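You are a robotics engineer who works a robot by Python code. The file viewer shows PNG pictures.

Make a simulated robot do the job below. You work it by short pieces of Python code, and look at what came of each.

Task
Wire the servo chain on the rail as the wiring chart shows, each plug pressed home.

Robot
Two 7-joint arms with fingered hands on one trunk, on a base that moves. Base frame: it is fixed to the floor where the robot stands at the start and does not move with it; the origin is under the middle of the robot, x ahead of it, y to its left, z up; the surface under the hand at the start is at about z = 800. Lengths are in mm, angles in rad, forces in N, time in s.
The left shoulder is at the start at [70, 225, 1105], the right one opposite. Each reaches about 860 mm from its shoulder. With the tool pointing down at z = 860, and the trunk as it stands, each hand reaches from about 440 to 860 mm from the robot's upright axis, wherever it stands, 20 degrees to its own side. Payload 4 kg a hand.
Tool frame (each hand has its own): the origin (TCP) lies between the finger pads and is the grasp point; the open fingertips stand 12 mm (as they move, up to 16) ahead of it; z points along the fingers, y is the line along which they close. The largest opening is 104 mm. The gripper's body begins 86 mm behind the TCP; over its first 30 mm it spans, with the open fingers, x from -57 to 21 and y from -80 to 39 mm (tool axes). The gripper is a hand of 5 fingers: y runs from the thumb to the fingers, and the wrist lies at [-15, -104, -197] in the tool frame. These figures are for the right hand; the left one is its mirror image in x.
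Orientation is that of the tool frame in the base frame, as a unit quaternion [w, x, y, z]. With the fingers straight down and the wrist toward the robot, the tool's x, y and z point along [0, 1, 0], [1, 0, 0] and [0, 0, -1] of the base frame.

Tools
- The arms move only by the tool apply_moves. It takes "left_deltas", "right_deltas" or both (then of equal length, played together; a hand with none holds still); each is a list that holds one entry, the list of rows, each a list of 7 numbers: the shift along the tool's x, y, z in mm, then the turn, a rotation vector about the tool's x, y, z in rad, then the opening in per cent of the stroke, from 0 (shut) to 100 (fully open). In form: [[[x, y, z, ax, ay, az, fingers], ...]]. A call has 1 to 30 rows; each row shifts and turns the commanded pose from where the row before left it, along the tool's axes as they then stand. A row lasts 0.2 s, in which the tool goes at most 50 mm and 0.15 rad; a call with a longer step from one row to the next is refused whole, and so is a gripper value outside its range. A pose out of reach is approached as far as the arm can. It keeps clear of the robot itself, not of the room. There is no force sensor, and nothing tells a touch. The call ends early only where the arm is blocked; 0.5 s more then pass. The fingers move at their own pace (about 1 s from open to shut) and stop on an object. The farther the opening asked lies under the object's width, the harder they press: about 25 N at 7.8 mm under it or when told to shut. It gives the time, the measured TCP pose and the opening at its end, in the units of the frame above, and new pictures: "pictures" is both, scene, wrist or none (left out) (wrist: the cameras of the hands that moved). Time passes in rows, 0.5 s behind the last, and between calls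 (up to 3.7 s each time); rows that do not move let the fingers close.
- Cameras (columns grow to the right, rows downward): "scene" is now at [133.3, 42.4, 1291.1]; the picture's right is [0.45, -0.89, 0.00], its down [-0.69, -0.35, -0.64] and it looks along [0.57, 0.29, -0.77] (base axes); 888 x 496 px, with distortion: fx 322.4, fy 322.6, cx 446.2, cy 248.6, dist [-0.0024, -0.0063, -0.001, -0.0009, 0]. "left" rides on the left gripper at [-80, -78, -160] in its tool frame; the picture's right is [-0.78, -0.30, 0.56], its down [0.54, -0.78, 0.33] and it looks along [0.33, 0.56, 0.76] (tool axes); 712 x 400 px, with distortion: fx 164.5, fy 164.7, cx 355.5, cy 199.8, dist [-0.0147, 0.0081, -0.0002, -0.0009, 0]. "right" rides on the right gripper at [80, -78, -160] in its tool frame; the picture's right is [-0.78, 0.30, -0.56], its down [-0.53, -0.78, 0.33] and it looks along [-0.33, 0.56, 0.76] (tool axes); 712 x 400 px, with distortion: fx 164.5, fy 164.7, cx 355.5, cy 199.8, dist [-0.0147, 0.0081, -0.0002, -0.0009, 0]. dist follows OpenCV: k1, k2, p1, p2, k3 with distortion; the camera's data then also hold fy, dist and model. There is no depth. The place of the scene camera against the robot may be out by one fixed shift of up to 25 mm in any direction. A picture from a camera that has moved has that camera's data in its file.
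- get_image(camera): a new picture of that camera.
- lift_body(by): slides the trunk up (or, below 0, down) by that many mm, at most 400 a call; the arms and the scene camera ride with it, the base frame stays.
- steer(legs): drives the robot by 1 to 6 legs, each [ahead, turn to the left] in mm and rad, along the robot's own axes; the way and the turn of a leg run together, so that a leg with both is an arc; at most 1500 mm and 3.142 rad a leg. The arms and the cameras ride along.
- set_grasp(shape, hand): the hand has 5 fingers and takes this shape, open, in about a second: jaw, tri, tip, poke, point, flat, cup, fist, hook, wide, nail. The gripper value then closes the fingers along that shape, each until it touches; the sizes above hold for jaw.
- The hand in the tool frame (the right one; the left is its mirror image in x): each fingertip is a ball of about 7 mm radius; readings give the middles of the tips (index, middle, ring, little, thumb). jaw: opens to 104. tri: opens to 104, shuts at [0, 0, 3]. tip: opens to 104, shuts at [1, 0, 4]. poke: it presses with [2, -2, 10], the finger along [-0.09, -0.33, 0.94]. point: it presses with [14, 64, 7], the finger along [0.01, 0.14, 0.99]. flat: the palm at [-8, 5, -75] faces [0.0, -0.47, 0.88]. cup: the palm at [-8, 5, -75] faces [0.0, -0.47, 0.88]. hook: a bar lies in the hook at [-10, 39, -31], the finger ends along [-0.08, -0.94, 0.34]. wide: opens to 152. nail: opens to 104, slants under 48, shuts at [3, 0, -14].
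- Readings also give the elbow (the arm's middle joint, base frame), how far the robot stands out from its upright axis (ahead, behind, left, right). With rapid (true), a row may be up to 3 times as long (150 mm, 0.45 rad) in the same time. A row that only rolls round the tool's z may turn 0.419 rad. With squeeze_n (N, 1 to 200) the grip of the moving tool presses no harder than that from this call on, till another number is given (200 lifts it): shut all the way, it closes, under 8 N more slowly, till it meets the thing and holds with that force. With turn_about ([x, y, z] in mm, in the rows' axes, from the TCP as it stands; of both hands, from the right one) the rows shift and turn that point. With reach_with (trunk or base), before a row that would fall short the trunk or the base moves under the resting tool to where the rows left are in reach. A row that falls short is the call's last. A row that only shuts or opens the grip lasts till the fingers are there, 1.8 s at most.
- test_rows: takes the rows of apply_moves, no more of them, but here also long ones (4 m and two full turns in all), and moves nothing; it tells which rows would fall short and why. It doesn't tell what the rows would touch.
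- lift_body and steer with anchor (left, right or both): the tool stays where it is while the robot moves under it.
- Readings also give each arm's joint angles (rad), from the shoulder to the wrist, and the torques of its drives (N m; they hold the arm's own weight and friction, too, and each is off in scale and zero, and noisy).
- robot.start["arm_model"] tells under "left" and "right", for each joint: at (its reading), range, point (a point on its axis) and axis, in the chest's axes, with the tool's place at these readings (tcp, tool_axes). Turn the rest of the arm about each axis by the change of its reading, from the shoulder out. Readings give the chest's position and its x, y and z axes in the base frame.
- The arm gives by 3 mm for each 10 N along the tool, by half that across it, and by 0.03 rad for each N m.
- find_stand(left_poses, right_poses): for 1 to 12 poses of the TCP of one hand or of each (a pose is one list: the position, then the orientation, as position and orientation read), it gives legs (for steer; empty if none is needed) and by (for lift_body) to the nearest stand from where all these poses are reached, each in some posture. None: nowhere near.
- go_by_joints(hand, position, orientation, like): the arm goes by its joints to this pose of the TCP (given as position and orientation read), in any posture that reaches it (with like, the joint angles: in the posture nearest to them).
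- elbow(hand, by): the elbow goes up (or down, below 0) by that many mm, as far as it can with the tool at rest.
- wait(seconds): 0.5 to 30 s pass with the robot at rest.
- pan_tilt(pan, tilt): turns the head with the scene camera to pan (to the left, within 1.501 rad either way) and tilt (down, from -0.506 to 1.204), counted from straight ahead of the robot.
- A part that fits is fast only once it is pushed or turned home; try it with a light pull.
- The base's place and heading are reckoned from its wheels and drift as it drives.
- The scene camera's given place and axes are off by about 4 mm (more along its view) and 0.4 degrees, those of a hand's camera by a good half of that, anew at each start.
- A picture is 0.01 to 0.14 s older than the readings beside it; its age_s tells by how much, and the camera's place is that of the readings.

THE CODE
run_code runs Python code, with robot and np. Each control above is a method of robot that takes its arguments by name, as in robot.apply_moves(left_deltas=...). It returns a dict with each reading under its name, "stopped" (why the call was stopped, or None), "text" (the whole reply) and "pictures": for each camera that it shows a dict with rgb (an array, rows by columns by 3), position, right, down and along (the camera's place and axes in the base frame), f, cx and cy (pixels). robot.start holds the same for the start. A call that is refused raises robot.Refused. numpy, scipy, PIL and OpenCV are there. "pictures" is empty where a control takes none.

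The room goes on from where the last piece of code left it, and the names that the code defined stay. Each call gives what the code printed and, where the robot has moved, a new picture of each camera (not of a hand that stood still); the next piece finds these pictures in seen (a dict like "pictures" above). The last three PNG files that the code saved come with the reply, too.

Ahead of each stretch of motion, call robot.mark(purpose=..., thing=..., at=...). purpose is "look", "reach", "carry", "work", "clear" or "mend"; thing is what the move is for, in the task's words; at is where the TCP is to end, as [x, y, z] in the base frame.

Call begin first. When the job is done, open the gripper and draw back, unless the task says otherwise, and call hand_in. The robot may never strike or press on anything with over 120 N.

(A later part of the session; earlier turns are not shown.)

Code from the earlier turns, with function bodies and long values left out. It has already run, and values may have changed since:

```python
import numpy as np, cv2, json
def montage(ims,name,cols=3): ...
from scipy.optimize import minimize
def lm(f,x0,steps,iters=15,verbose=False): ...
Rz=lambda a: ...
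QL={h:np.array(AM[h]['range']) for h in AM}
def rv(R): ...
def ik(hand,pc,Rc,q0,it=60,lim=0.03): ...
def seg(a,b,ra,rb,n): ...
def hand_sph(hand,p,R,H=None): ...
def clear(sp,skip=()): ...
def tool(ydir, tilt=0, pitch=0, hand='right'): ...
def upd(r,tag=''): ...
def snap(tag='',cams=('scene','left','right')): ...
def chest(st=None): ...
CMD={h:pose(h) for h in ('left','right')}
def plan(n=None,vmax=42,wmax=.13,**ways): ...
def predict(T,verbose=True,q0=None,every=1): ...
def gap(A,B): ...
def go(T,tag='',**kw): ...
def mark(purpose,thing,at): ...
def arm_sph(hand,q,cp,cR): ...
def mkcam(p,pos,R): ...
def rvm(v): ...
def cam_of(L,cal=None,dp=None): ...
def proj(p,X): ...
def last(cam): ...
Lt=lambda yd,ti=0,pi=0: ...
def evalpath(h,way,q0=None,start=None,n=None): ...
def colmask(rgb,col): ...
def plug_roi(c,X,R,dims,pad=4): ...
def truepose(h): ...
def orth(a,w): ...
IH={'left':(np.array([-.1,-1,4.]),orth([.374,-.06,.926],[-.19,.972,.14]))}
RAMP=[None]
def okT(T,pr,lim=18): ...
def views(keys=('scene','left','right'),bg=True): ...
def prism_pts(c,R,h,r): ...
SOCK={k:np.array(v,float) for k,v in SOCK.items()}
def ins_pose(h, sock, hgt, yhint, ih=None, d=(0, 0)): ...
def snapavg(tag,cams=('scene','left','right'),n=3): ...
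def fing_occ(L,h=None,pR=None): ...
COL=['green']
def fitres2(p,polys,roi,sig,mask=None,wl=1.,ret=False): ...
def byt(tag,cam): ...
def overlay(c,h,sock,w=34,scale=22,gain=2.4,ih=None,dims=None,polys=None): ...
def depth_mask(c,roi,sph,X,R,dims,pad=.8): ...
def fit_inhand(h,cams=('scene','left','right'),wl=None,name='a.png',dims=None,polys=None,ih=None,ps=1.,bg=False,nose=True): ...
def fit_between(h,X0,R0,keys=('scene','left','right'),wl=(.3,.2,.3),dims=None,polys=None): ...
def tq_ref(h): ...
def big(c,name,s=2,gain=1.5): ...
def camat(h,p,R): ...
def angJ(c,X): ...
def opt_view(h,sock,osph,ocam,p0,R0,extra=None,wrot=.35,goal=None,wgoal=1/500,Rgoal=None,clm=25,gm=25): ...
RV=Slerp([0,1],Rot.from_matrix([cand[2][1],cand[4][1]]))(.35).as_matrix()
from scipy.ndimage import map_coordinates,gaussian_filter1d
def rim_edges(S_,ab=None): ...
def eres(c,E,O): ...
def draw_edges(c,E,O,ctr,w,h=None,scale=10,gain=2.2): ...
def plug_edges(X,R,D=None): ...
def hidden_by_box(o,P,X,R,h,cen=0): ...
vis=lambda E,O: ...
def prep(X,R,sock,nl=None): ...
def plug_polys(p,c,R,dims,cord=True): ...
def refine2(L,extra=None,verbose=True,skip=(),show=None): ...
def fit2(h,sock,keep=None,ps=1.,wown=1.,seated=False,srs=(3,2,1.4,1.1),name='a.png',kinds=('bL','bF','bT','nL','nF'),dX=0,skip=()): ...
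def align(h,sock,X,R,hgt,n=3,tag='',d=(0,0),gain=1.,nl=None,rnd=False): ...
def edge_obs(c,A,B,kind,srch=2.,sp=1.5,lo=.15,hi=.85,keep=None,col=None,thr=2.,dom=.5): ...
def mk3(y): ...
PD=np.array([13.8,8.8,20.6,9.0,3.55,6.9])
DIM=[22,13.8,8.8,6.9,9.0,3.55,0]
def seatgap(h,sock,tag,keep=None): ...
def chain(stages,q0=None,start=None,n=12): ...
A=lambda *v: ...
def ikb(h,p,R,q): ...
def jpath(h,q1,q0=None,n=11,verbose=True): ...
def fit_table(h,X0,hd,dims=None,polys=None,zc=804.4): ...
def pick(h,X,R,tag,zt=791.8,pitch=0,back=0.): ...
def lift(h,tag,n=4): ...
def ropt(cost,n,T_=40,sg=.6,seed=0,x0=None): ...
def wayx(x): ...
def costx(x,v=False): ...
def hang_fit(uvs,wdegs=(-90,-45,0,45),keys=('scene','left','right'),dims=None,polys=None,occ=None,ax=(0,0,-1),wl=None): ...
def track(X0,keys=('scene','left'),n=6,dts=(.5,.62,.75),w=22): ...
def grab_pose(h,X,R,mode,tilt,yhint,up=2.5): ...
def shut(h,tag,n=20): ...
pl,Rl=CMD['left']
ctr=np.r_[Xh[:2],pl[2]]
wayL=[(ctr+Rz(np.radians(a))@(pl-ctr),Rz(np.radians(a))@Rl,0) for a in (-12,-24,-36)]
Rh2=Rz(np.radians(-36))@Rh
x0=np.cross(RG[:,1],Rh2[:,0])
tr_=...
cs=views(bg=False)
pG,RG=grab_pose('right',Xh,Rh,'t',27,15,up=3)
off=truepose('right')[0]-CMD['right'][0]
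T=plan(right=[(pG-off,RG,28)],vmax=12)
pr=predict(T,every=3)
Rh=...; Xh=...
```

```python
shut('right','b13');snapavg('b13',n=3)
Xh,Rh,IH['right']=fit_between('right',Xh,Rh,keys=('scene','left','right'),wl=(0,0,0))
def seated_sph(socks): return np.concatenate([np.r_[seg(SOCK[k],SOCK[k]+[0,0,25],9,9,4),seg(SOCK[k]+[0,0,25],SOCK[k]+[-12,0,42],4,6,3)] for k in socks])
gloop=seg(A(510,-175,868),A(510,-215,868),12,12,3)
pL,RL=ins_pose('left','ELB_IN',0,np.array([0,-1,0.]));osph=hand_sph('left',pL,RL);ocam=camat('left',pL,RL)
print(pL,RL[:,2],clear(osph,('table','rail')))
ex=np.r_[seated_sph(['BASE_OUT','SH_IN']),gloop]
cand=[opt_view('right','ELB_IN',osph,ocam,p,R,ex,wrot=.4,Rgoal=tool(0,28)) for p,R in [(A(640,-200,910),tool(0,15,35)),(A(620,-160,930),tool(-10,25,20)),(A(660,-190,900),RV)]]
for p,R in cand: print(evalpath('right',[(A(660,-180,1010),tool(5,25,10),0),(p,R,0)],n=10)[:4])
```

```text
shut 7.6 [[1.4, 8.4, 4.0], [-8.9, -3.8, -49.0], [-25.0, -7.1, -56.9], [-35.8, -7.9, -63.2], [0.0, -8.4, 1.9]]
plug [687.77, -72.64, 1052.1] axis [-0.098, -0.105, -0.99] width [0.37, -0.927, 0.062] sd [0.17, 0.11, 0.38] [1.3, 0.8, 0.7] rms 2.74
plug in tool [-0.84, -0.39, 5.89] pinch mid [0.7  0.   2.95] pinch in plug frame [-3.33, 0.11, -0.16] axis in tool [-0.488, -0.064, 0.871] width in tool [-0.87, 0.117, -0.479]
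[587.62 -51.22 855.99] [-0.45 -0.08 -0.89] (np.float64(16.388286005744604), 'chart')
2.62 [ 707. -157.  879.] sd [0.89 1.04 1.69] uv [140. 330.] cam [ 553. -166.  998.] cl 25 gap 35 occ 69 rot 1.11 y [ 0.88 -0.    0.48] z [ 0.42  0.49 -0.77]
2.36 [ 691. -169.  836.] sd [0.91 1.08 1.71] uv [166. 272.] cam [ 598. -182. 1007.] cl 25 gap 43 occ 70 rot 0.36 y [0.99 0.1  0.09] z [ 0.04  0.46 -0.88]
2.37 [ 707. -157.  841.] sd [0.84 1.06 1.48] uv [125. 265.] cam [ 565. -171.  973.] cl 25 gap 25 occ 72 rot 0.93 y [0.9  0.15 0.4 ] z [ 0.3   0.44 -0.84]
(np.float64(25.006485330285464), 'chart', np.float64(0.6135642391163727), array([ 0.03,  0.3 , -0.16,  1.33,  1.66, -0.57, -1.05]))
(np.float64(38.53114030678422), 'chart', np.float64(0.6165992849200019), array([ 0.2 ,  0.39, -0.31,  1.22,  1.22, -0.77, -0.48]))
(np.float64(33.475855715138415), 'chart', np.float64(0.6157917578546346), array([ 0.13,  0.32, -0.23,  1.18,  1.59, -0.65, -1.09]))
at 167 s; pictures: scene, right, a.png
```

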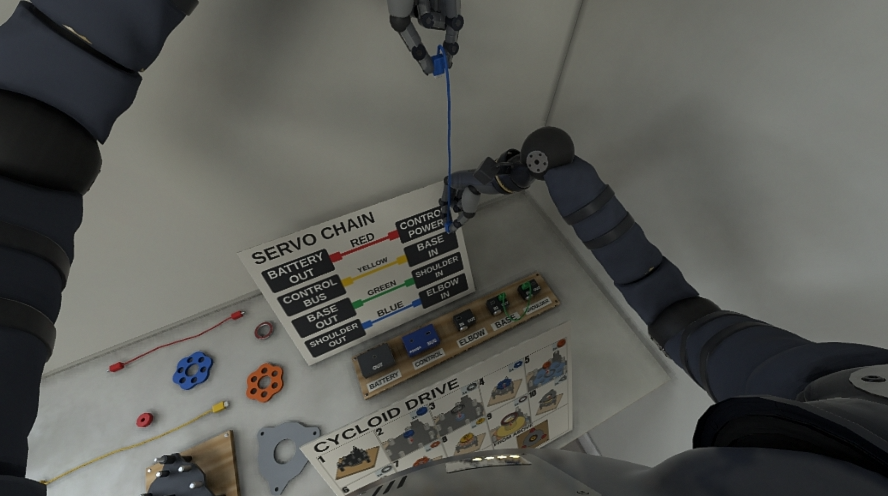

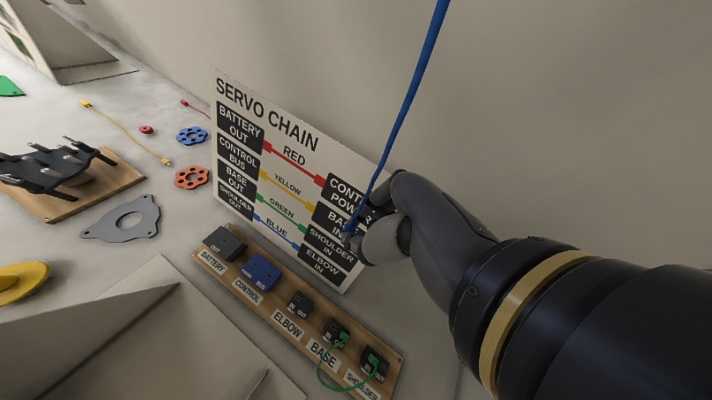

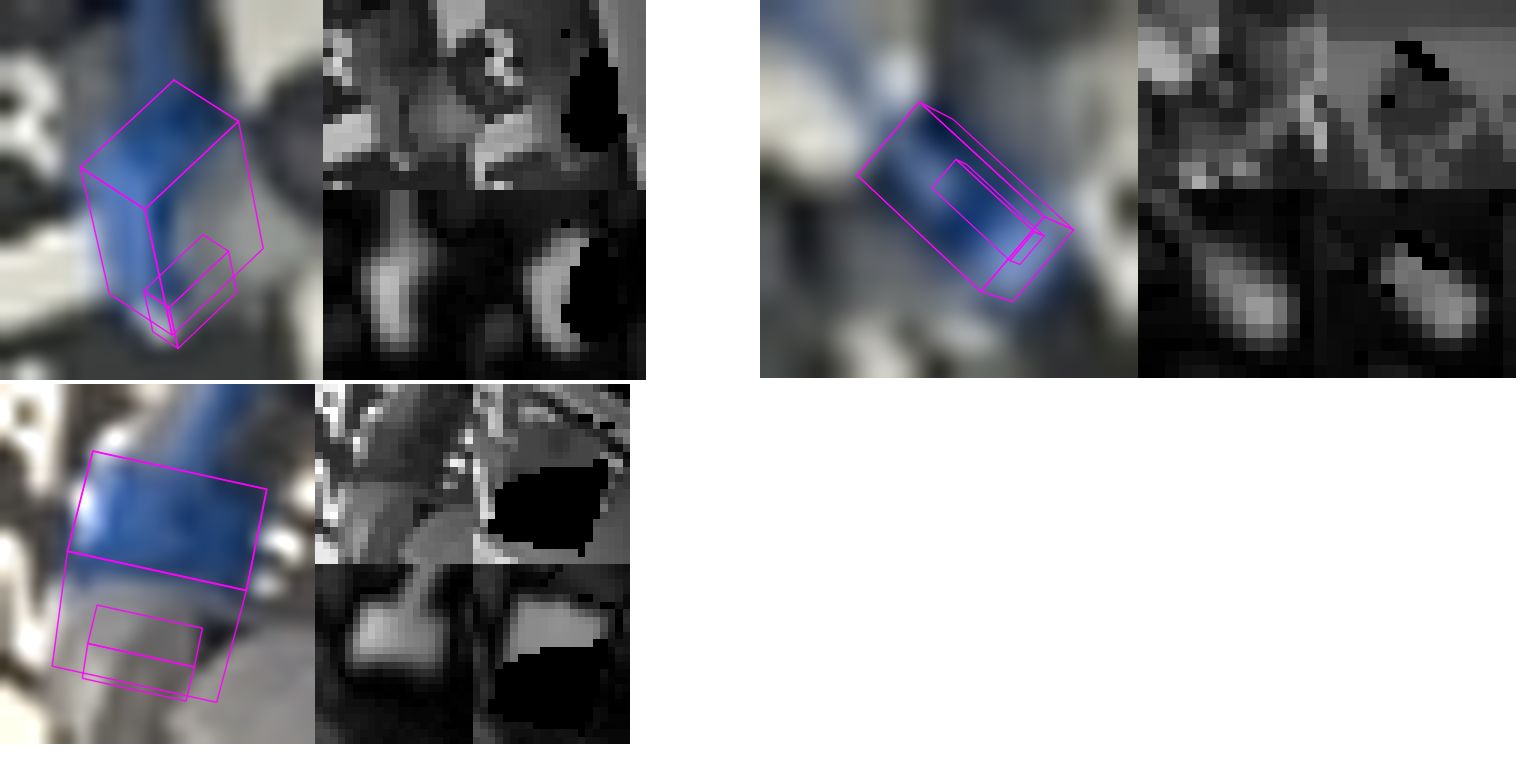

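```python
def opt_view(h,sock,osph,ocam,p0,R0,extra=None,wrot=.35,goal=None,wgoal=1/500,Rgoal=None,clm=25,gm=25,block=None,hold=None,q0=None):
    X=SOCK[sock]+[0,0,5];Jo=angJ(ocam,X);Rc=CMD[h][1];pm,Rm=truepose(h);c0=cam_of(last(h));a=Rm.T@(c0['position']-pm);B=Rm.T@c0['R']
    obs=osph if extra is None else np.r_[osph,extra];cp,cR=chest();qs=[None if q0 is None else np.array(q0)]
    def cost(x,v=False):
        p=p0+x[:3]*100;R=rvm(x[3:])@R0;hs=hand_sph(h,p,R);c=mkcam(c0,p+R@a,R@B)
        if hold is not None: hs=np.r_[np.r_[p+R@(hold[0]+hold[1][:,0]*12),6][None],hs]
        cl=clear(hs)[0];g=gap(hs,obs)
        d=(X-c['position'])@c['R'];uv=np.array([355.5+164*d[0]/max(d[2],1),200+164*d[1]/max(d[2],1)])
        J=angJ(c,X);sd=np.sqrt(np.diag(np.linalg.inv(J.T@J+Jo.T@Jo)));oc=gap(seg(c['position']+(X-c['position'])*.25,X,1,1,25),hs[:-2])
        bl=9 if block is None else gap(seg(c['position']+(X-c['position'])*.2,X,0,0,60),block)
        rot=np.linalg.norm(rv(R@Rc.T))+(0 if Rgoal is None else np.linalg.norm(rv(R@Rgoal.T)))
        pen=max(0,clm-cl)+max(0,gm-g)+max(0,22-oc)+3*max(0,6-bl)+.2*(max(0,115-uv[0])+max(0,uv[0]-600)+max(0,60-uv[1])+max(0,uv[1]-335));ac=(99,'')
        if q0 is not None:
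            q,ok=ik(h,(p-cp)@cR,cR.T@R,np.array(q0),lim=.01,it=25);ac=clear(arm_sph(h,q,cp,cR));pen+=(0 if ok else 40)+max(0,clm-ac[0])+100*max(0,.2-np.minimum(q-QL[h][:,0],QL[h][:,1]-q).min())+(100*max(0,.55-q[3]))
        if v: print(p.round(),'sd',sd,'uv',uv.round(),'cam',c['position'].round(),'dist %.0f cl %.0f gap %.0f occ %.0f bl %.0f rot %.2f'%(np.linalg.norm(X-c['position']),cl,g,oc,bl,rot),'arm %.0f %s'%ac,'y',R[:,1],'z',R[:,2]);return p,R
        return np.linalg.norm(sd)+wrot*rot+pen*.05+(0 if goal is None else np.linalg.norm(p-goal)*wgoal)
    so=minimize(cost,np.zeros(6),method='Nelder-Mead',options=dict(initial_simplex=np.r_[np.zeros((1,6)),np.eye(6)*.2],maxfev=700,xatol=.005,fatol=.002))
    print('%.2f'%so.fun,end=' ');return cost(so.x,True)
blk=np.r_[fing_occ(last('left'),'left',(pL,RL)),ex]
qv=np.array([0.03,0.3,-0.16,1.33,1.66,-0.57,-1.05])
cand=[opt_view('right','ELB_IN',osph,ocam,p,R,ex,wrot=w,Rgoal=tool(0,28),block=blk,hold=IH['right'],q0=qv) for p,R in [(A(640,-200,910),tool(0,15,35)),(A(650,-190,890),RV)] for w in (.15,.3)]
for p,R in cand: print(evalpath('right',[(A(660,-180,1010),tool(5,25,10),0),(p,R,0)],n=10)[:4])
```

```text
2.32 [ 661. -181.  902.] sd [1.04 1.08 1.17] uv [225.  93.] cam [ 467. -169.  916.] dist 184 cl 43 gap 25 occ 73 bl 6 rot 2.75 arm 25 cyc y [0.48 0.72 0.5 ] z [ 0.78 -0.09 -0.62]
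2.68 [ 651. -162.  916.] sd [1.07 1.07 1.26] uv [183. 197.] cam [ 457. -168.  929.] dist 195 cl 42 gap 25 occ 72 bl 6 rot 2.38 arm 25 cyc y [0.44 0.41 0.8 ] z [ 0.78  0.26 -0.57]
2.52 [ 637. -180.  906.] sd [1.09 1.01 1.55] uv [175. 218.] cam [ 458. -143.  973.] dist 204 cl 27 gap 25 occ 72 bl 5 rot 1.77 arm 25 cyc y [0.72 0.18 0.67] z [ 0.65  0.15 -0.74]
2.68 [ 632. -178.  906.] sd [1.11 1.   1.47] uv [190. 190.] cam [ 449. -141.  961.] dist 202 cl 26 gap 25 occ 72 bl 6 rot 1.94 arm 25 cyc y [0.68 0.32 0.66] z [ 0.67  0.08 -0.74]
(np.float64(12.434487653595397), 'rwall', np.float64(0.6312500594583073), array([ 0.29,  0.89, -1.17,  1.57,  1.12,  0.44, -0.98]))
(np.float64(15.199002802805758), 'cyc', np.float64(0.6001891100489346), array([-0.17,  0.2 ,  0.08,  1.41,  2.09, -0.89, -2.21]))
(np.float64(8.10630237936278), 'cyc', np.float64(0.6165395255863477), array([ 0.02,  0.85, -0.86,  1.64,  1.19,  0.39, -0.5 ]))
(np.float64(6.4623141492153025), 'cyc', np.float64(0.6106533429556105), array([ 0.01,  0.86, -0.87,  1.66,  1.17,  0.39, -0.64]))
at 167 s; pictures: none, as the robot has not moved
```

```python
pH,RH=ins_pose('left','ELB_IN',16,np.array([0,-1,0.]))
for pV,a in [(A(668,-175,885),(5,20,32)),(A(675,-175,880),(-5,18,35)),(A(680,-178,875),(0,20,38)),(A(670,-180,880),(-8,22,40))]:
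    RV_=tool(*a);c=camat('right',pV,RV_);X=SOCK['ELB_IN']+[0,0,5];hs=hand_sph('right',pV,RV_)
    print(pV,a,'cam',c['position'].round(),'uv',proj(c,X).round(),'dist %.0f'%np.linalg.norm(c['position']-X),'gap %.0f %.0f'%(gap(hs,osph),gap(hs,ex)),'blk %.0f'%gap(seg(c['position'],X,0,0,80),blk),evalpath('right',[(A(680,-165,1000),tool(5,28,15),0),(pV,RV_,0)],n=12)[:4])
```

```text
[ 668. -175.  885.] (5, 20, 32) cam [ 507. -171.  994.] uv [170. 258.] dist 210 gap 87 26 blk 1 (np.float64(39.3242131124501), 'chart', np.float64(0.6549555050428271), array([-0.1 ,  0.36, -0.12,  1.47,  1.68, -0.53, -1.18]))
[ 675. -175.  880.] (-5, 18, 35) cam [ 513. -136.  980.] uv [130. 292.] dist 179 gap 75 21 blk 2 (np.float64(18.869390353979092), 'cyc', np.float64(0.6555999440889184), array([-0.15,  0.34, -0.19,  1.51,  1.8 , -0.24, -1.29]))
[ 680. -178.  875.] (0, 20, 38) cam [ 509. -160.  967.] uv [123. 269.] dist 183 gap 85 17 blk 2 (np.float64(23.190924224182638), 'cyc', np.float64(0.6284556563232166), array([-0.11,  0.23, -0.02,  1.38,  1.86, -0.54, -1.49]))
[ 670. -180.  880.] (-8, 22, 40) cam [ 499. -144.  967.] uv [126. 288.] dist 178 gap 79 16 blk 3 (np.float64(5.403927884881362), 'cyc', np.float64(0.5586616486243138), array([-0.18,  0.16,  0.03,  1.44,  1.93, -0.48, -1.58]))
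at 167 s; pictures: none, as the robot has not moved
```

```python
pV,RV_=A(675,-176,888),tool(3,20,35);RAMP[0]=4
T=plan(left=[(A(660,-50,1150),Lt(-90,20,3),0),(A(600,-45,965),RH,0),(pH,RH,0)],right=[(A(680,-165,1005),tool(5,28,15),0),(pV,RV_,0)],vmax=38);pr=predict(T,every=3)
print([int(np.linalg.norm(a[0]-b[0])) for a,b in zip(T['left'],T['right'])])
if okT(T,pr,18):
    mark('carry','blue plug to ELBOW IN',pH);go(T,'b14');snapavg('b14',('left','right'),3);big(last('right')['p'],'b.png')
```

```text
l 0 [ 720.  -72. 1337.] ok elb [ 681.  309. 1379.] arm 57 bwall hand 57 bwall 1.53 0.24 -1.08 1.30 1.83 -1.37 -0.22
l 3 [ 696.  -60. 1262.] ok elb [ 677.  335. 1333.] arm 76 bwall hand 75 bwall 1.39 0.32 -1.13 1.47 1.77 -1.27 -0.17
l 6 [ 664.  -51. 1161.] ok elb [ 663.  357. 1278.] arm 100 bwall hand 100 bwall 1.21 0.38 -1.22 1.59 1.68 -1.14 -0.16
l 9 [ 628.  -47. 1061.] ok elb [ 638.  371. 1225.] arm 130 bwall hand 88 chart 1.02 0.41 -1.30 1.61 1.58 -0.99 -0.17
l 12 [599. -45. 959.] ok elb [ 605.  369. 1176.] arm 75 chart hand 59 chart 0.84 0.38 -1.36 1.49 1.55 -0.84 -0.29
l 15 [588. -50. 881.] ok elb [ 579.  346. 1145.] arm 45 chart hand 28 chart 0.73 0.28 -1.37 1.27 1.58 -0.77 -0.49
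l 16 [588. -51. 872.] ok elb [ 576.  342. 1142.] arm 41 chart hand 24 chart 0.71 0.27 -1.37 1.24 1.59 -0.77 -0.52
r 0 [ 689.  -79. 1056.] ok elb [ 341. -275. 1116.] arm 78 cyc hand 52 chart 0.42 0.45 -0.43 1.86 0.94 -1.36 0.26
r 3 [ 685. -119. 1044.] ok elb [ 300. -288. 1112.] arm 92 rwall hand 55 chart 0.30 0.52 -0.32 1.87 1.00 -1.21 0.15
r 6 [ 681. -158. 1018.] ok elb [ 252. -288. 1106.] arm 92 rwall hand 58 chart 0.13 0.56 -0.21 1.83 1.09 -0.99 -0.03
r 9 [ 678. -169.  985.] ok elb [ 219. -270. 1096.] arm 78 cyc hand 54 chart 0.00 0.52 -0.16 1.78 1.17 -0.77 -0.26
r 12 [ 676. -175.  937.] ok elb [ 199. -247. 1086.] arm 62 cyc hand 45 chart -0.08 0.46 -0.16 1.66 1.39 -0.54 -0.67
r 15 [ 675. -176.  893.] ok elb [ 199. -206. 1070.] arm 42 cyc hand 41 chart -0.11 0.33 -0.09 1.49 1.71 -0.53 -1.22
r 16 [ 675. -176.  888.] ok elb [ 200. -200. 1068.] arm 39 cyc hand 40 chart -0.11 0.31 -0.07 1.46 1.74 -0.54 -1.28
hand-hand [106, 99, 93, 93, 98, 102, 106, 111, 104, 99, 98, 98, 97, 93, 89, 87, 86]
[282, 268, 248, 225, 207, 192, 179, 168, 158, 153, 151, 151, 152, 153, 153, 153, 153]
min clearance 24 chart
['every row is in reach']
left err [ 1.98 -1.36  2.21] deg [-0.12 -0.38  0.09]
right err [-0.51 -1.22  0.6 ] deg [ 0.1  -0.41  0.36]
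t 171.4 chest [ 227.6   127.38 1382.9 ] head -14.3
left p [589.61 -52.58 874.2 ] open 8.0 elbow [ 579.87  344.88 1143.8 ] q 0.73 0.28 -1.39 1.25 1.59 -0.75 -0.51 arm 42 chart hand 24 chart
right p [ 674.49 -177.22  888.6 ] open 7.0 elbow [ 204.57 -195.91 1065.  ] q -0.11 0.29 -0.04 1.45 1.74 -0.57 -1.30 arm 38 cyc hand 42 chart
at 171 s; pictures: scene, right, left, b.png
```

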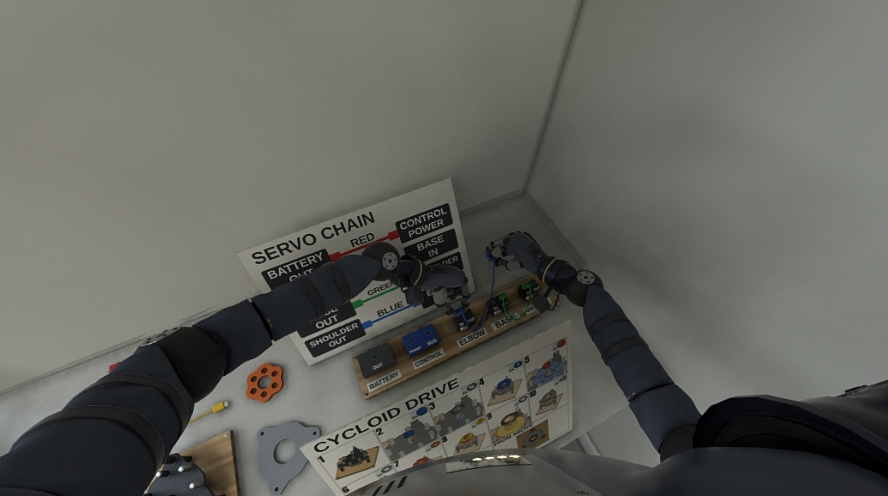

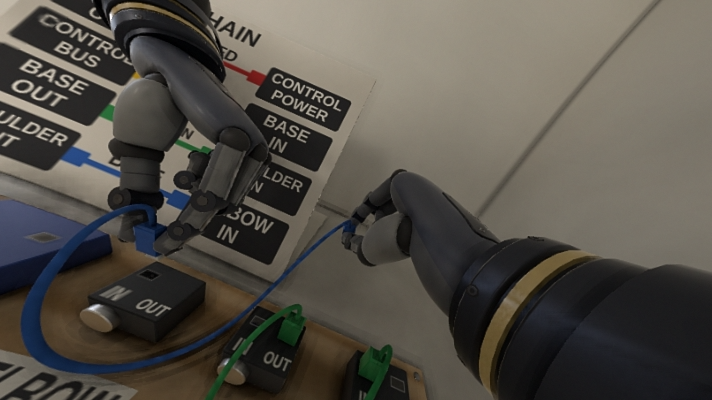

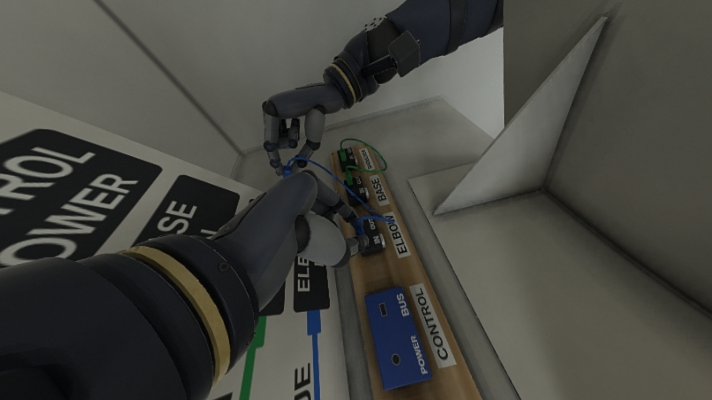

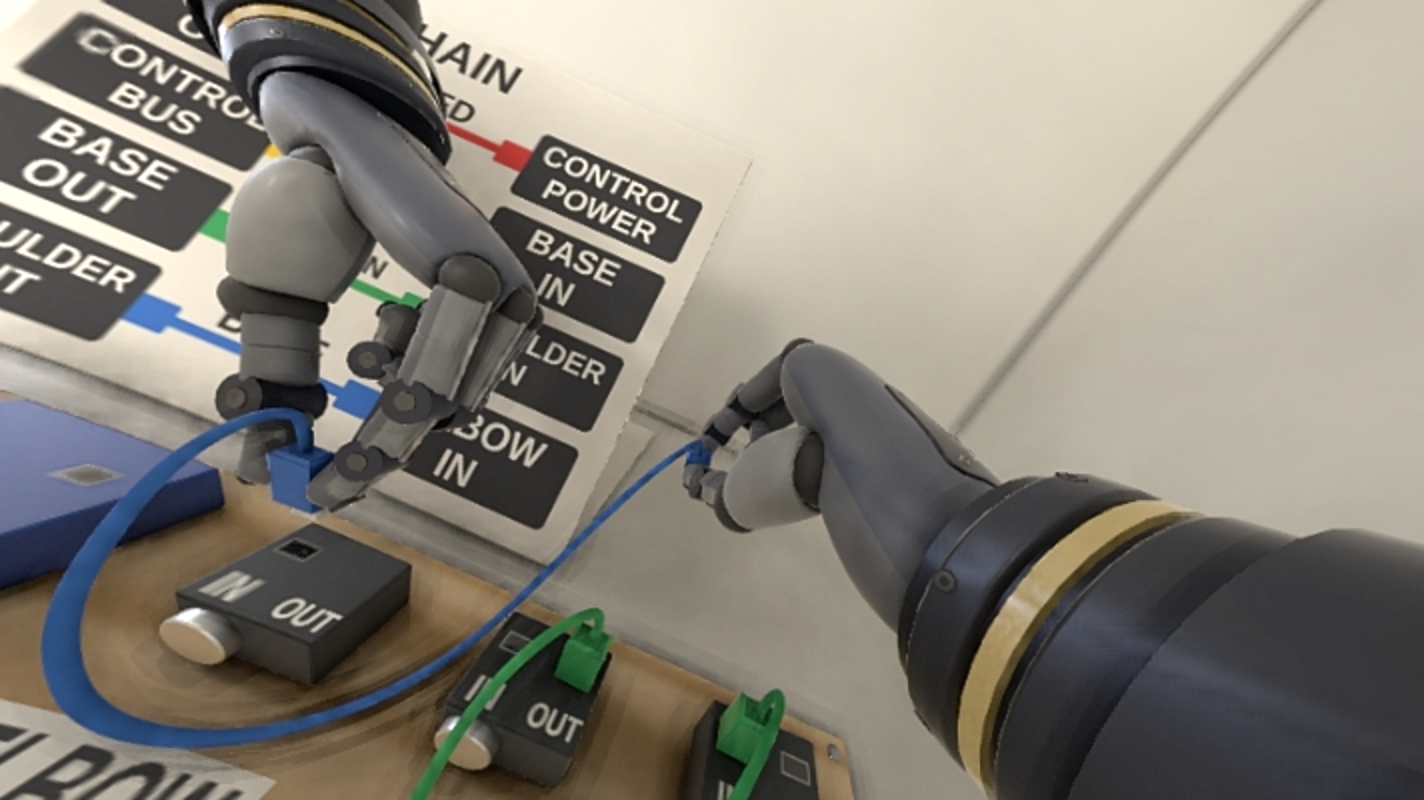

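```python
snapavg('b14b',('left','right'),4)
IH['left']=fit_inhand('left',cams=('left','right'),ps=1.5,name='b.png')
d,X,R=fit2('left','ELB_IN',srs=(2,1.5,1.1))
```

```text
plug [586.11, -51.86, 873.17] axis [0.031, 0.025, -0.999] width [0.02, -1.0, -0.024] sd [0.07, 0.1, 0.1] [0.2, 0.2, 0.3] rms 2.94
plug in tool [-2.25, -0.16, 2.61] pinch mid [-0.75 -2.95  2.45] pinch in plug frame [0.78, -2.84, -1.19] axis in tool [0.476, -0.074, 0.877] width in tool [-0.029, 0.995, 0.1]
refine2 right 13 ['BUS', 'ELB_IN', 'BASE_IN', 'SH_OUT'] 90 med 0.12 [ 0.54  1.98 -0.72] [0.08 0.08 0.01]
refine2 left 16 ['BUS', 'BASE_IN'] 19 med 0.15 [ 0.27 -0.11  0.88] [0.02 0.01 0.01]
in tool [-2.63, -0.3, 2.97] axis [0.465, -0.052, 0.884] change [-0.51  0.09 -0.16] [-1.27  0.64 -0.77] n 67 med 0.23
tip-socket [2.05, -2.88, 18.22] shoulder gap 25.12 tilt u,v deg [1.2, 0.1] yaw 0.4
true-cmd [ 1.63 -0.4   2.43] [-0.09 -0.31  0.11]
at 171 s; pictures: b.png, a.png
```

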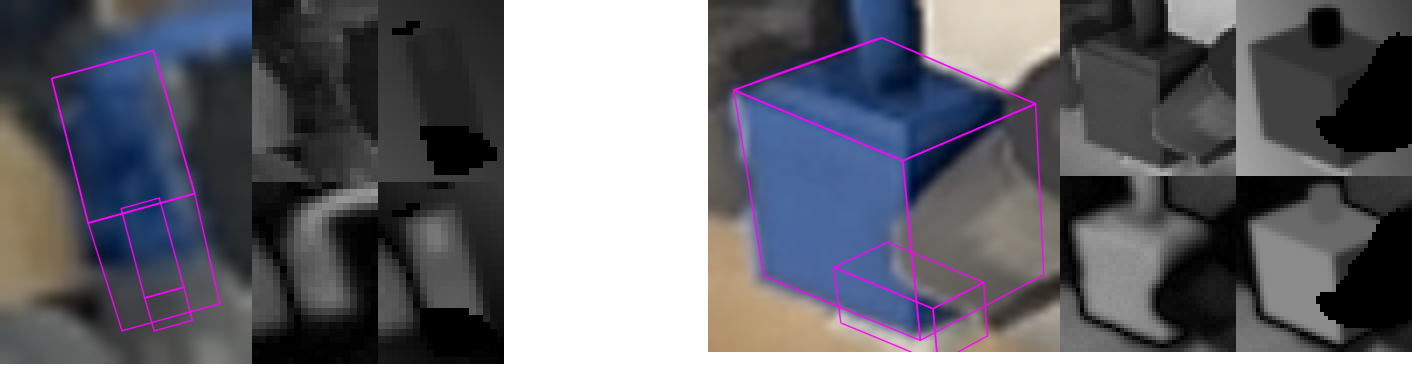

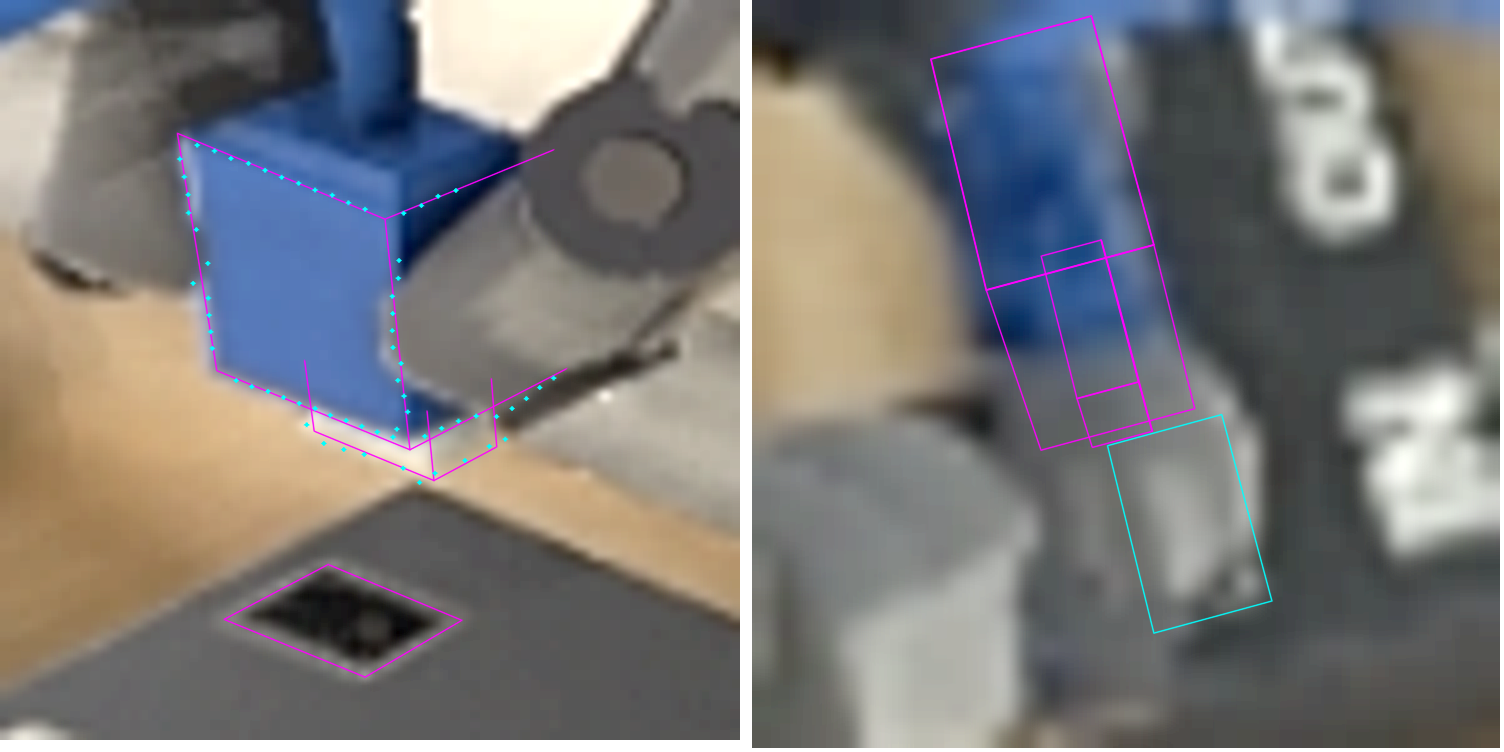

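```python
def cmask(c):
    k='cm_'+COL[0]
    if k not in c: c[k]=colmask(c['rgb'],COL[0])
    return c[k]
def cval(c,uv): return map_coordinates(cmask(c),[[uv[1]],[uv[0]]],order=1,mode='nearest')[0]
def plug_obs(c,X,R,srch,D=None,occ=None,keep=None,kinds=('bL','bF','bT','nL','nF'),zmin=None,sp=1.,silk='any'):
    D=PD if D is None else D;o=c['position'];O=[];ctr=proj(c,X)
    q=proj(c,prism_pts(X,R,[10,D[0]/2,D[1]/2],1));m=np.zeros(c['rgb'].shape[:2],np.uint8);cv2.fillConvexPoly(m,cv2.convexHull(np.round(q).astype(np.int32)),1);lev=np.percentile(cmask(c)[m>0],80)
    for A_,B,lab,ns in plug_edges(X,R,D):
        v=o-(A_+B)/2;v/=np.linalg.norm(v);f=[n@v/np.linalg.norm(n) for n in ns]
        if lab not in kinds or max(f)<.03 or (lab=='bT' and f[0]<.1) or (0<min(f)<.15 and lab[1]=='L'): O.append([]);continue
        sil=min(f)<0
        def kp(uv,P):
            if zmin is not None and P[2]<zmin: return False
            if lab[0]=='n' and hidden_by_box(o,P,X,R,np.array([11.5,D[0]/2+.5,D[1]/2+.5])): return False
            if occ is not None and gap(seg(o+(P-o)*.5,P-(P-o)/np.linalg.norm(P-o)*3,0,0,120),occ)<0: return False
            return keep is None or keep(uv)
        kind=silk if (sil and lab[0]=='b') else 'lum' if lab[0]=='n' else 'any'
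        ob=edge_obs(c,A_,B,kind,srch*(.6 if lab=='bT' else 1),sp=sp,keep=kp,thr=2.5 if sil and lab[0]=='b' else 1.2,lo=.07,hi=.93);ok=[]
        for e in ob:
            n=e[2]*np.sign(e[2]@(e[1]-ctr));a,b=cval(c,e[1]-n*2),cval(c,e[1]+n*2.2)
            if lab[0]=='n' or (a>.5*lev and ((b<.5*lev) if sil else (b>.4*lev or lab=='bT'))): ok.append(e)
        O.append(ok)
    return O
def cord_mask(c,roi,X,R,dims,polys=None):
    x0,y0,w,h=roi;p=8;m=np.zeros((h+2*p,w+2*p),np.uint8);q=proj(c,np.concatenate([q for l,q in (polys or plug_polys)(c,X,R,dims,False)]))-[x0-p,y0-p]
    cv2.fillConvexPoly(m,cv2.convexHull(np.round(q).astype(np.int32)),1);cm=cmask(c)[y0-p:y0+h+p,x0-p:x0+w+p];lev=np.percentile(cm[m>0],80)
    out=(cv2.distanceTransform(1-m,cv2.DIST_L2,3)>2.2)&(cm>.4*lev)
    return (cv2.distanceTransform((~out).astype(np.uint8),cv2.DIST_L2,3)>3.5)[p:-p,p:-p]
def fit2(h,sock,keep=None,ps=1.,wown=1.,seated=False,srs=(2.5,1.8,1.4,1.1),name='a.png',kinds=('bL','bF','bT','nL','nF'),dX=0,skip=(),pinch=.8):
    oh='left' if h=='right' else 'right';pt,Rt=truepose(h);pl=np.r_[pt+Rt@IH[h][0],13][None]
    co=refine2(last(oh),pl,skip=skip);cs=refine2(last(h),pl,skip=skip);pt,Rt=truepose(h);X0=pt+Rt@IH[h][0];R0=Rt@IH[h][1];oc=fing_occ(last(h),h,(pt,Rt))
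    ft=np.array(last(h)['st'][h+'_fingertips']);mid=pt+Rt@(ft[0]+ft[4])/2;ax=1 if abs(IH[h][1][1,1])>.7 else 2
    x=np.r_[np.zeros(3)+dX,0,0,0];st_=np.array([.2,.2,.2,.02,.02,.02]);P=lambda x:(X0+x[:3],rvm(x[3:])@R0)
    for sr in srs:
        X,R=P(x);O=plug_obs(co,X,R,sr,occ=oc,keep=keep,zmin=SOCK[sock][2]+.7 if seated else None,kinds=kinds)
        roi=plug_roi(cs,X,R,DIM,3);m=depth_mask(cs,roi,oc,X,R,DIM)&cord_mask(cs,roi,X,R,DIM);r0=fitres2(cs,plug_polys(cs,X,R,DIM),roi,.55,m,0);s0=np.sqrt((r0**2).sum()/m.sum());ne=np.sqrt(max(1,sum(map(len,O))/50))
        def f(x):
            X,R=P(x);e=eres(co,plug_edges(X,R),O)/.35;e=np.sign(e)*np.sqrt(np.log1p(e*e))/ne
            return np.r_[e,wown*fitres2(cs,plug_polys(cs,X,R,DIM),roi,.55,m,0)/s0/2.5,x[:3]/1.2/ps,x[3:]/.06/ps,(X-mid)@R[:,ax]/pinch]
        x,sd,rms=lm(f,x,st_,8)
    X,R=P(x);IH[h]=((X-pt)@Rt,Rt.T@R);print('in tool',np.round(IH[h][0],2).tolist(),'axis',np.round(IH[h][1][:,0],3).tolist(),'pinch in plug',(mid-X)@R,'change',x[:3],np.degrees(x[3:]),'n',sum(map(len,O)),'med %.2f'%np.median(np.abs(eres(co,plug_edges(X,R),O))))
    d=prep(X,R,sock);print('true-cmd',pt-CMD[h][0],np.degrees(rv(Rt@CMD[h][1].T)))
    q=proj(co,np.array([e[i] for e in plug_edges(X,R)+rim_edges(SOCK[sock]) for i in (0,1)]));w=int(np.ptp(q,axis=0).max()+14)
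    montage([draw_edges(co,vis(plug_edges(X,R),O)+rim_edges(SOCK[sock]),O,(q.max(0)+q.min(0))/2,w,scale=max(3,760//w)),overlay(cs,h,sock)],name,2);return d,X,R
d,X,R=fit2('left','ELB_IN',ps=2,dX=A(.5,1,-.6))
```

```text
refine2 right 13 ['BUS', 'ELB_IN', 'BASE_IN', 'SH_OUT'] 90 med 0.12 [ 0.54  1.98 -0.72] [0.08 0.08 0.01]
refine2 left 16 ['BUS', 'BASE_IN'] 19 med 0.15 [ 0.27 -0.11  0.88] [0.02 0.01 0.01]
in tool [-1.91, -0.96, 3.29] axis [0.465, -0.055, 0.884] pinch in plug [-0.09 -2.09 -1.27] change [ 0.44  0.67 -0.64] [ 0.14 -0.03  0.99] n 87 med 0.14
tip-socket [2.5, -2.17, 17.58] shoulder gap 24.48 tilt u,v deg [1.2, 0.3] yaw 1.4
true-cmd [ 1.63 -0.4   2.43] [-0.09 -0.31  0.11]
at 171 s; pictures: a.png
```

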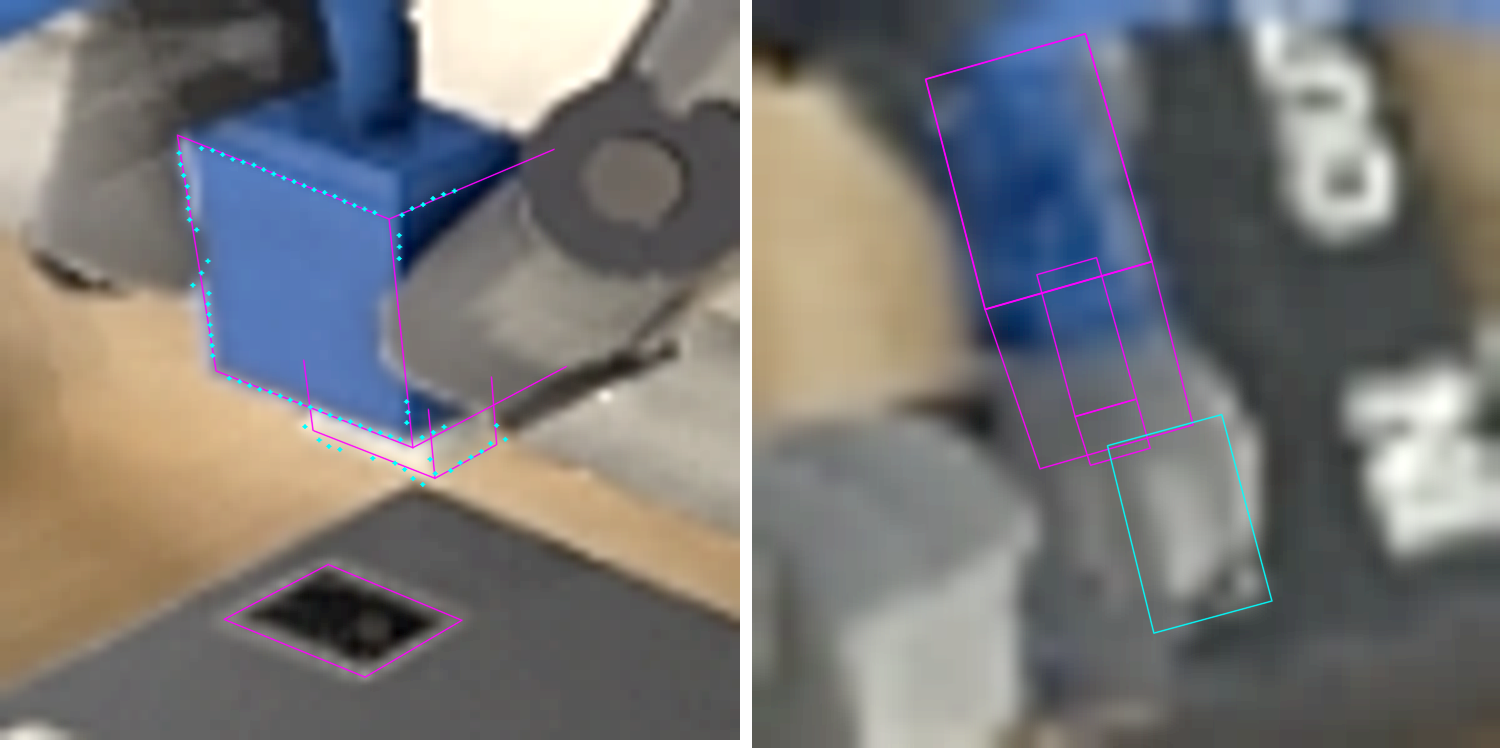

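```python
from scipy.ndimage import spline_filter
GAM=[1.]
def prof(c,uv,n,srch,ds=.2,tw=(-.7,0,.7)):
    s_=np.arange(-srch-1.4,srch+1.41,ds);t=np.array([-n[1],n[0]]);P=uv+s_[None,:,None]*n+np.array(tw)[:,None,None]*t;k_='spl%.2f'%GAM[0]
    if k_ not in c: c[k_]=[spline_filter((c['rgb'][...,k]/100.)**GAM[0]*100/GAM[0],3) for k in range(3)]
    return s_,np.stack([map_coordinates(c[k_][k],[P[...,1],P[...,0]],order=3,prefilter=False,mode='nearest').mean(0) for k in range(3)],1)
COL[0]='green';cR_=cam_of(byt('hoverBO2','right'));E1=plug_edges(SOCK['SH_IN']+[0,0,11],orth([0,0,-1],[0,1,0]))
for g in (1.,1.6,2.2):
    GAM[0]=g
    for i in (0,3,6,9):
        e=E1[i];v=cR_['position']-e[0];f=[n@v for n in e[3]]
        if min(f)<0<max(f) or i==9:
            for kind in ('any','col'):
                ob=edge_obs(cR_,e[0],e[1],kind,2,sp=2.,lo=.05,hi=.95,thr=.5);r=eres(cR_,[e],[ob]);print(g,i,kind,' '.join('%.1f'%x for x in r))
COL[0]='blue';GAM[0]=1.
```

```text
1.0 3 any -0.2 -0.2 -0.2 -0.2 -0.1 -0.1 -0.2 -0.3 0.3 0.9 1.5 -0.0 -0.1
1.0 3 col -0.2 -0.4 -0.3 -0.2 -0.1 -0.2 -0.4 -0.2 -0.3 -0.3 -0.0 -0.1 -0.0 -0.1
1.0 9 any -0.6 -0.5 -0.6 -0.4 -0.1 -0.1 -0.1 -0.1 -0.6 -0.6 -0.6 -1.0 -0.9
1.0 9 col -0.8 -0.5 -0.4 -0.5 -0.4 -0.5 -0.1 -0.3 -0.1 -0.0 -0.0 -0.1 -0.4
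1.6 3 any -0.1 -0.1 -0.1 -0.1 -0.1 -0.0 -0.1 -0.2 0.4 1.0 1.7 -0.1 -0.1
1.6 3 col 0.5 0.7 0.6 0.7 0.5 0.6 0.6 0.6 1.1 -0.7 -0.4 -0.3 -0.2 -0.2
1.6 9 any -0.7 -0.5 -0.7 -0.5 -0.2 -0.2 -0.3 -0.3 -0.7 -0.8 -0.7 -0.9 -0.8
1.6 9 col -1.1 -1.4 -1.2 -1.0 -1.1 -1.1 -1.2 -0.9 -0.6 0.3 -0.7 -0.4 -0.6
2.2 3 any -0.0 -0.0 -0.0 -0.0 0.0 0.0 -0.0 -0.1 0.4 1.1 1.8 -0.2 -0.2
2.2 3 col 0.7 0.9 0.8 0.9 0.8 0.9 0.8 0.8 1.3 -0.8 -0.5 -0.4 -0.3 -0.3
2.2 9 any -0.8 -0.6 -0.8 -0.6 -0.4 -0.3 -0.5 -0.4 -0.8 -0.8 -0.8 -0.8 -0.7
2.2 9 col -1.4 -1.6 -1.6 -1.4 -1.3 -1.3 -1.4 -1.2 -1.6 1.0 1.2 -0.4 -0.6
at 171 s; pictures: none, as the robot has not moved
```

```python
plug_obs.__defaults__=plug_obs.__defaults__[:-1]+('col',)
d,X,R=fit2('left','ELB_IN',ps=2)
```

```text
refine2 right 13 ['BUS', 'ELB_IN', 'BASE_IN', 'SH_OUT'] 90 med 0.12 [ 0.54  1.98 -0.72] [0.08 0.08 0.01]
refine2 left 16 ['BUS', 'BASE_IN'] 19 med 0.15 [ 0.27 -0.11  0.88] [0.02 0.01 0.01]
in tool [-1.94, -0.88, 3.29] axis [0.46, -0.07, 0.885] pinch in plug [-0.06 -2.16 -1.32] change [-0.02 -0.08  0.01] [0.81 0.39 0.47] n 86 med 0.23
tip-socket [2.35, -2.0, 17.59] shoulder gap 24.49 tilt u,v deg [0.8, 1.1] yaw 1.8
true-cmd [ 1.63 -0.4   2.43] [-0.09 -0.31  0.11]
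at 171 s; pictures: a.png
```

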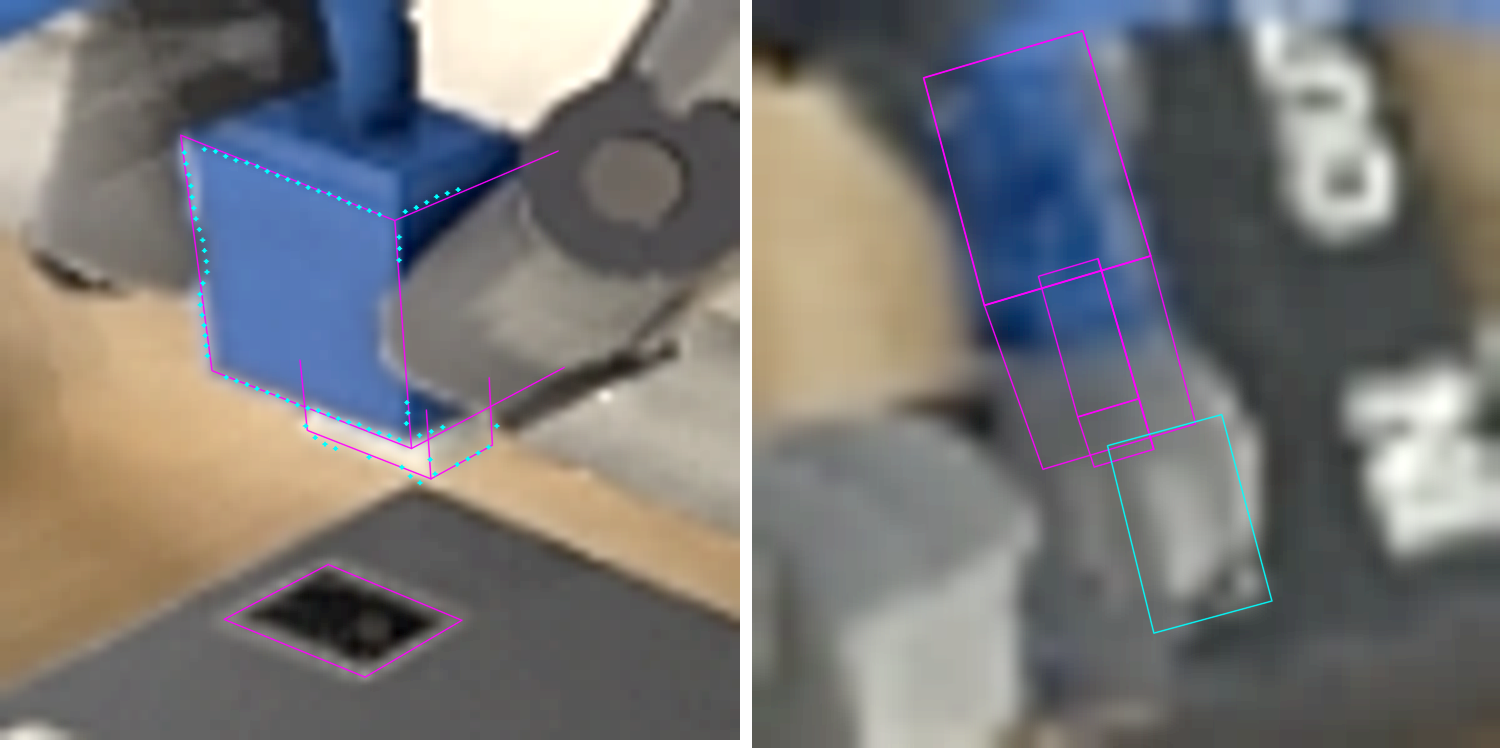

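```python
mark('work','blue plug into ELBOW IN',CMD['left'][0]-[0,0,24])
align('left','ELB_IN',X,R,1.6,3,'mouthEI',gain=.85)
snapavg('mouthEI',('left','right'),4);tq_ref('left')
d,X,R=fit2('left','ELB_IN',skip=('ELB_IN',))
```

```text
align rot [-0.92  0.72 -1.55] shift [ -2.35   2.   -15.99]
step left [ -2.35   2.   -15.99] read err [ 3.76 -0.75  1.73] open 8.0 tq [13.64, -2.12, 4.19, 3.21, 0.73, 0.38, -0.03]
refine2 right 13 ['BUS', 'BASE_IN', 'SH_OUT'] 66 med 0.10 [ 0.68  2.27 -0.64] [0.08 0.09 0.01]
refine2 left 13 ['BUS', 'BASE_IN'] 23 med 0.15 [ 0.73 -0.59  0.1 ] [-0.04 -0.03 -0.02]
in tool [-1.21, -1.88, 3.79] axis [0.436, -0.055, 0.898] pinch in plug [-0.94 -1.18 -0.93] change [ 0.36  0.97 -0.84] [-0.97  1.52 -0.16] n 89 med 0.23
tip-socket [0.37, 0.48, 0.59] shoulder gap 7.48 tilt u,v deg [-1.7, -0.6] yaw 0.1
true-cmd [ 2.22 -0.65  2.22] [ 0.08 -0.02  0.1 ]
at 172 s; pictures: scene, left, a.png
```

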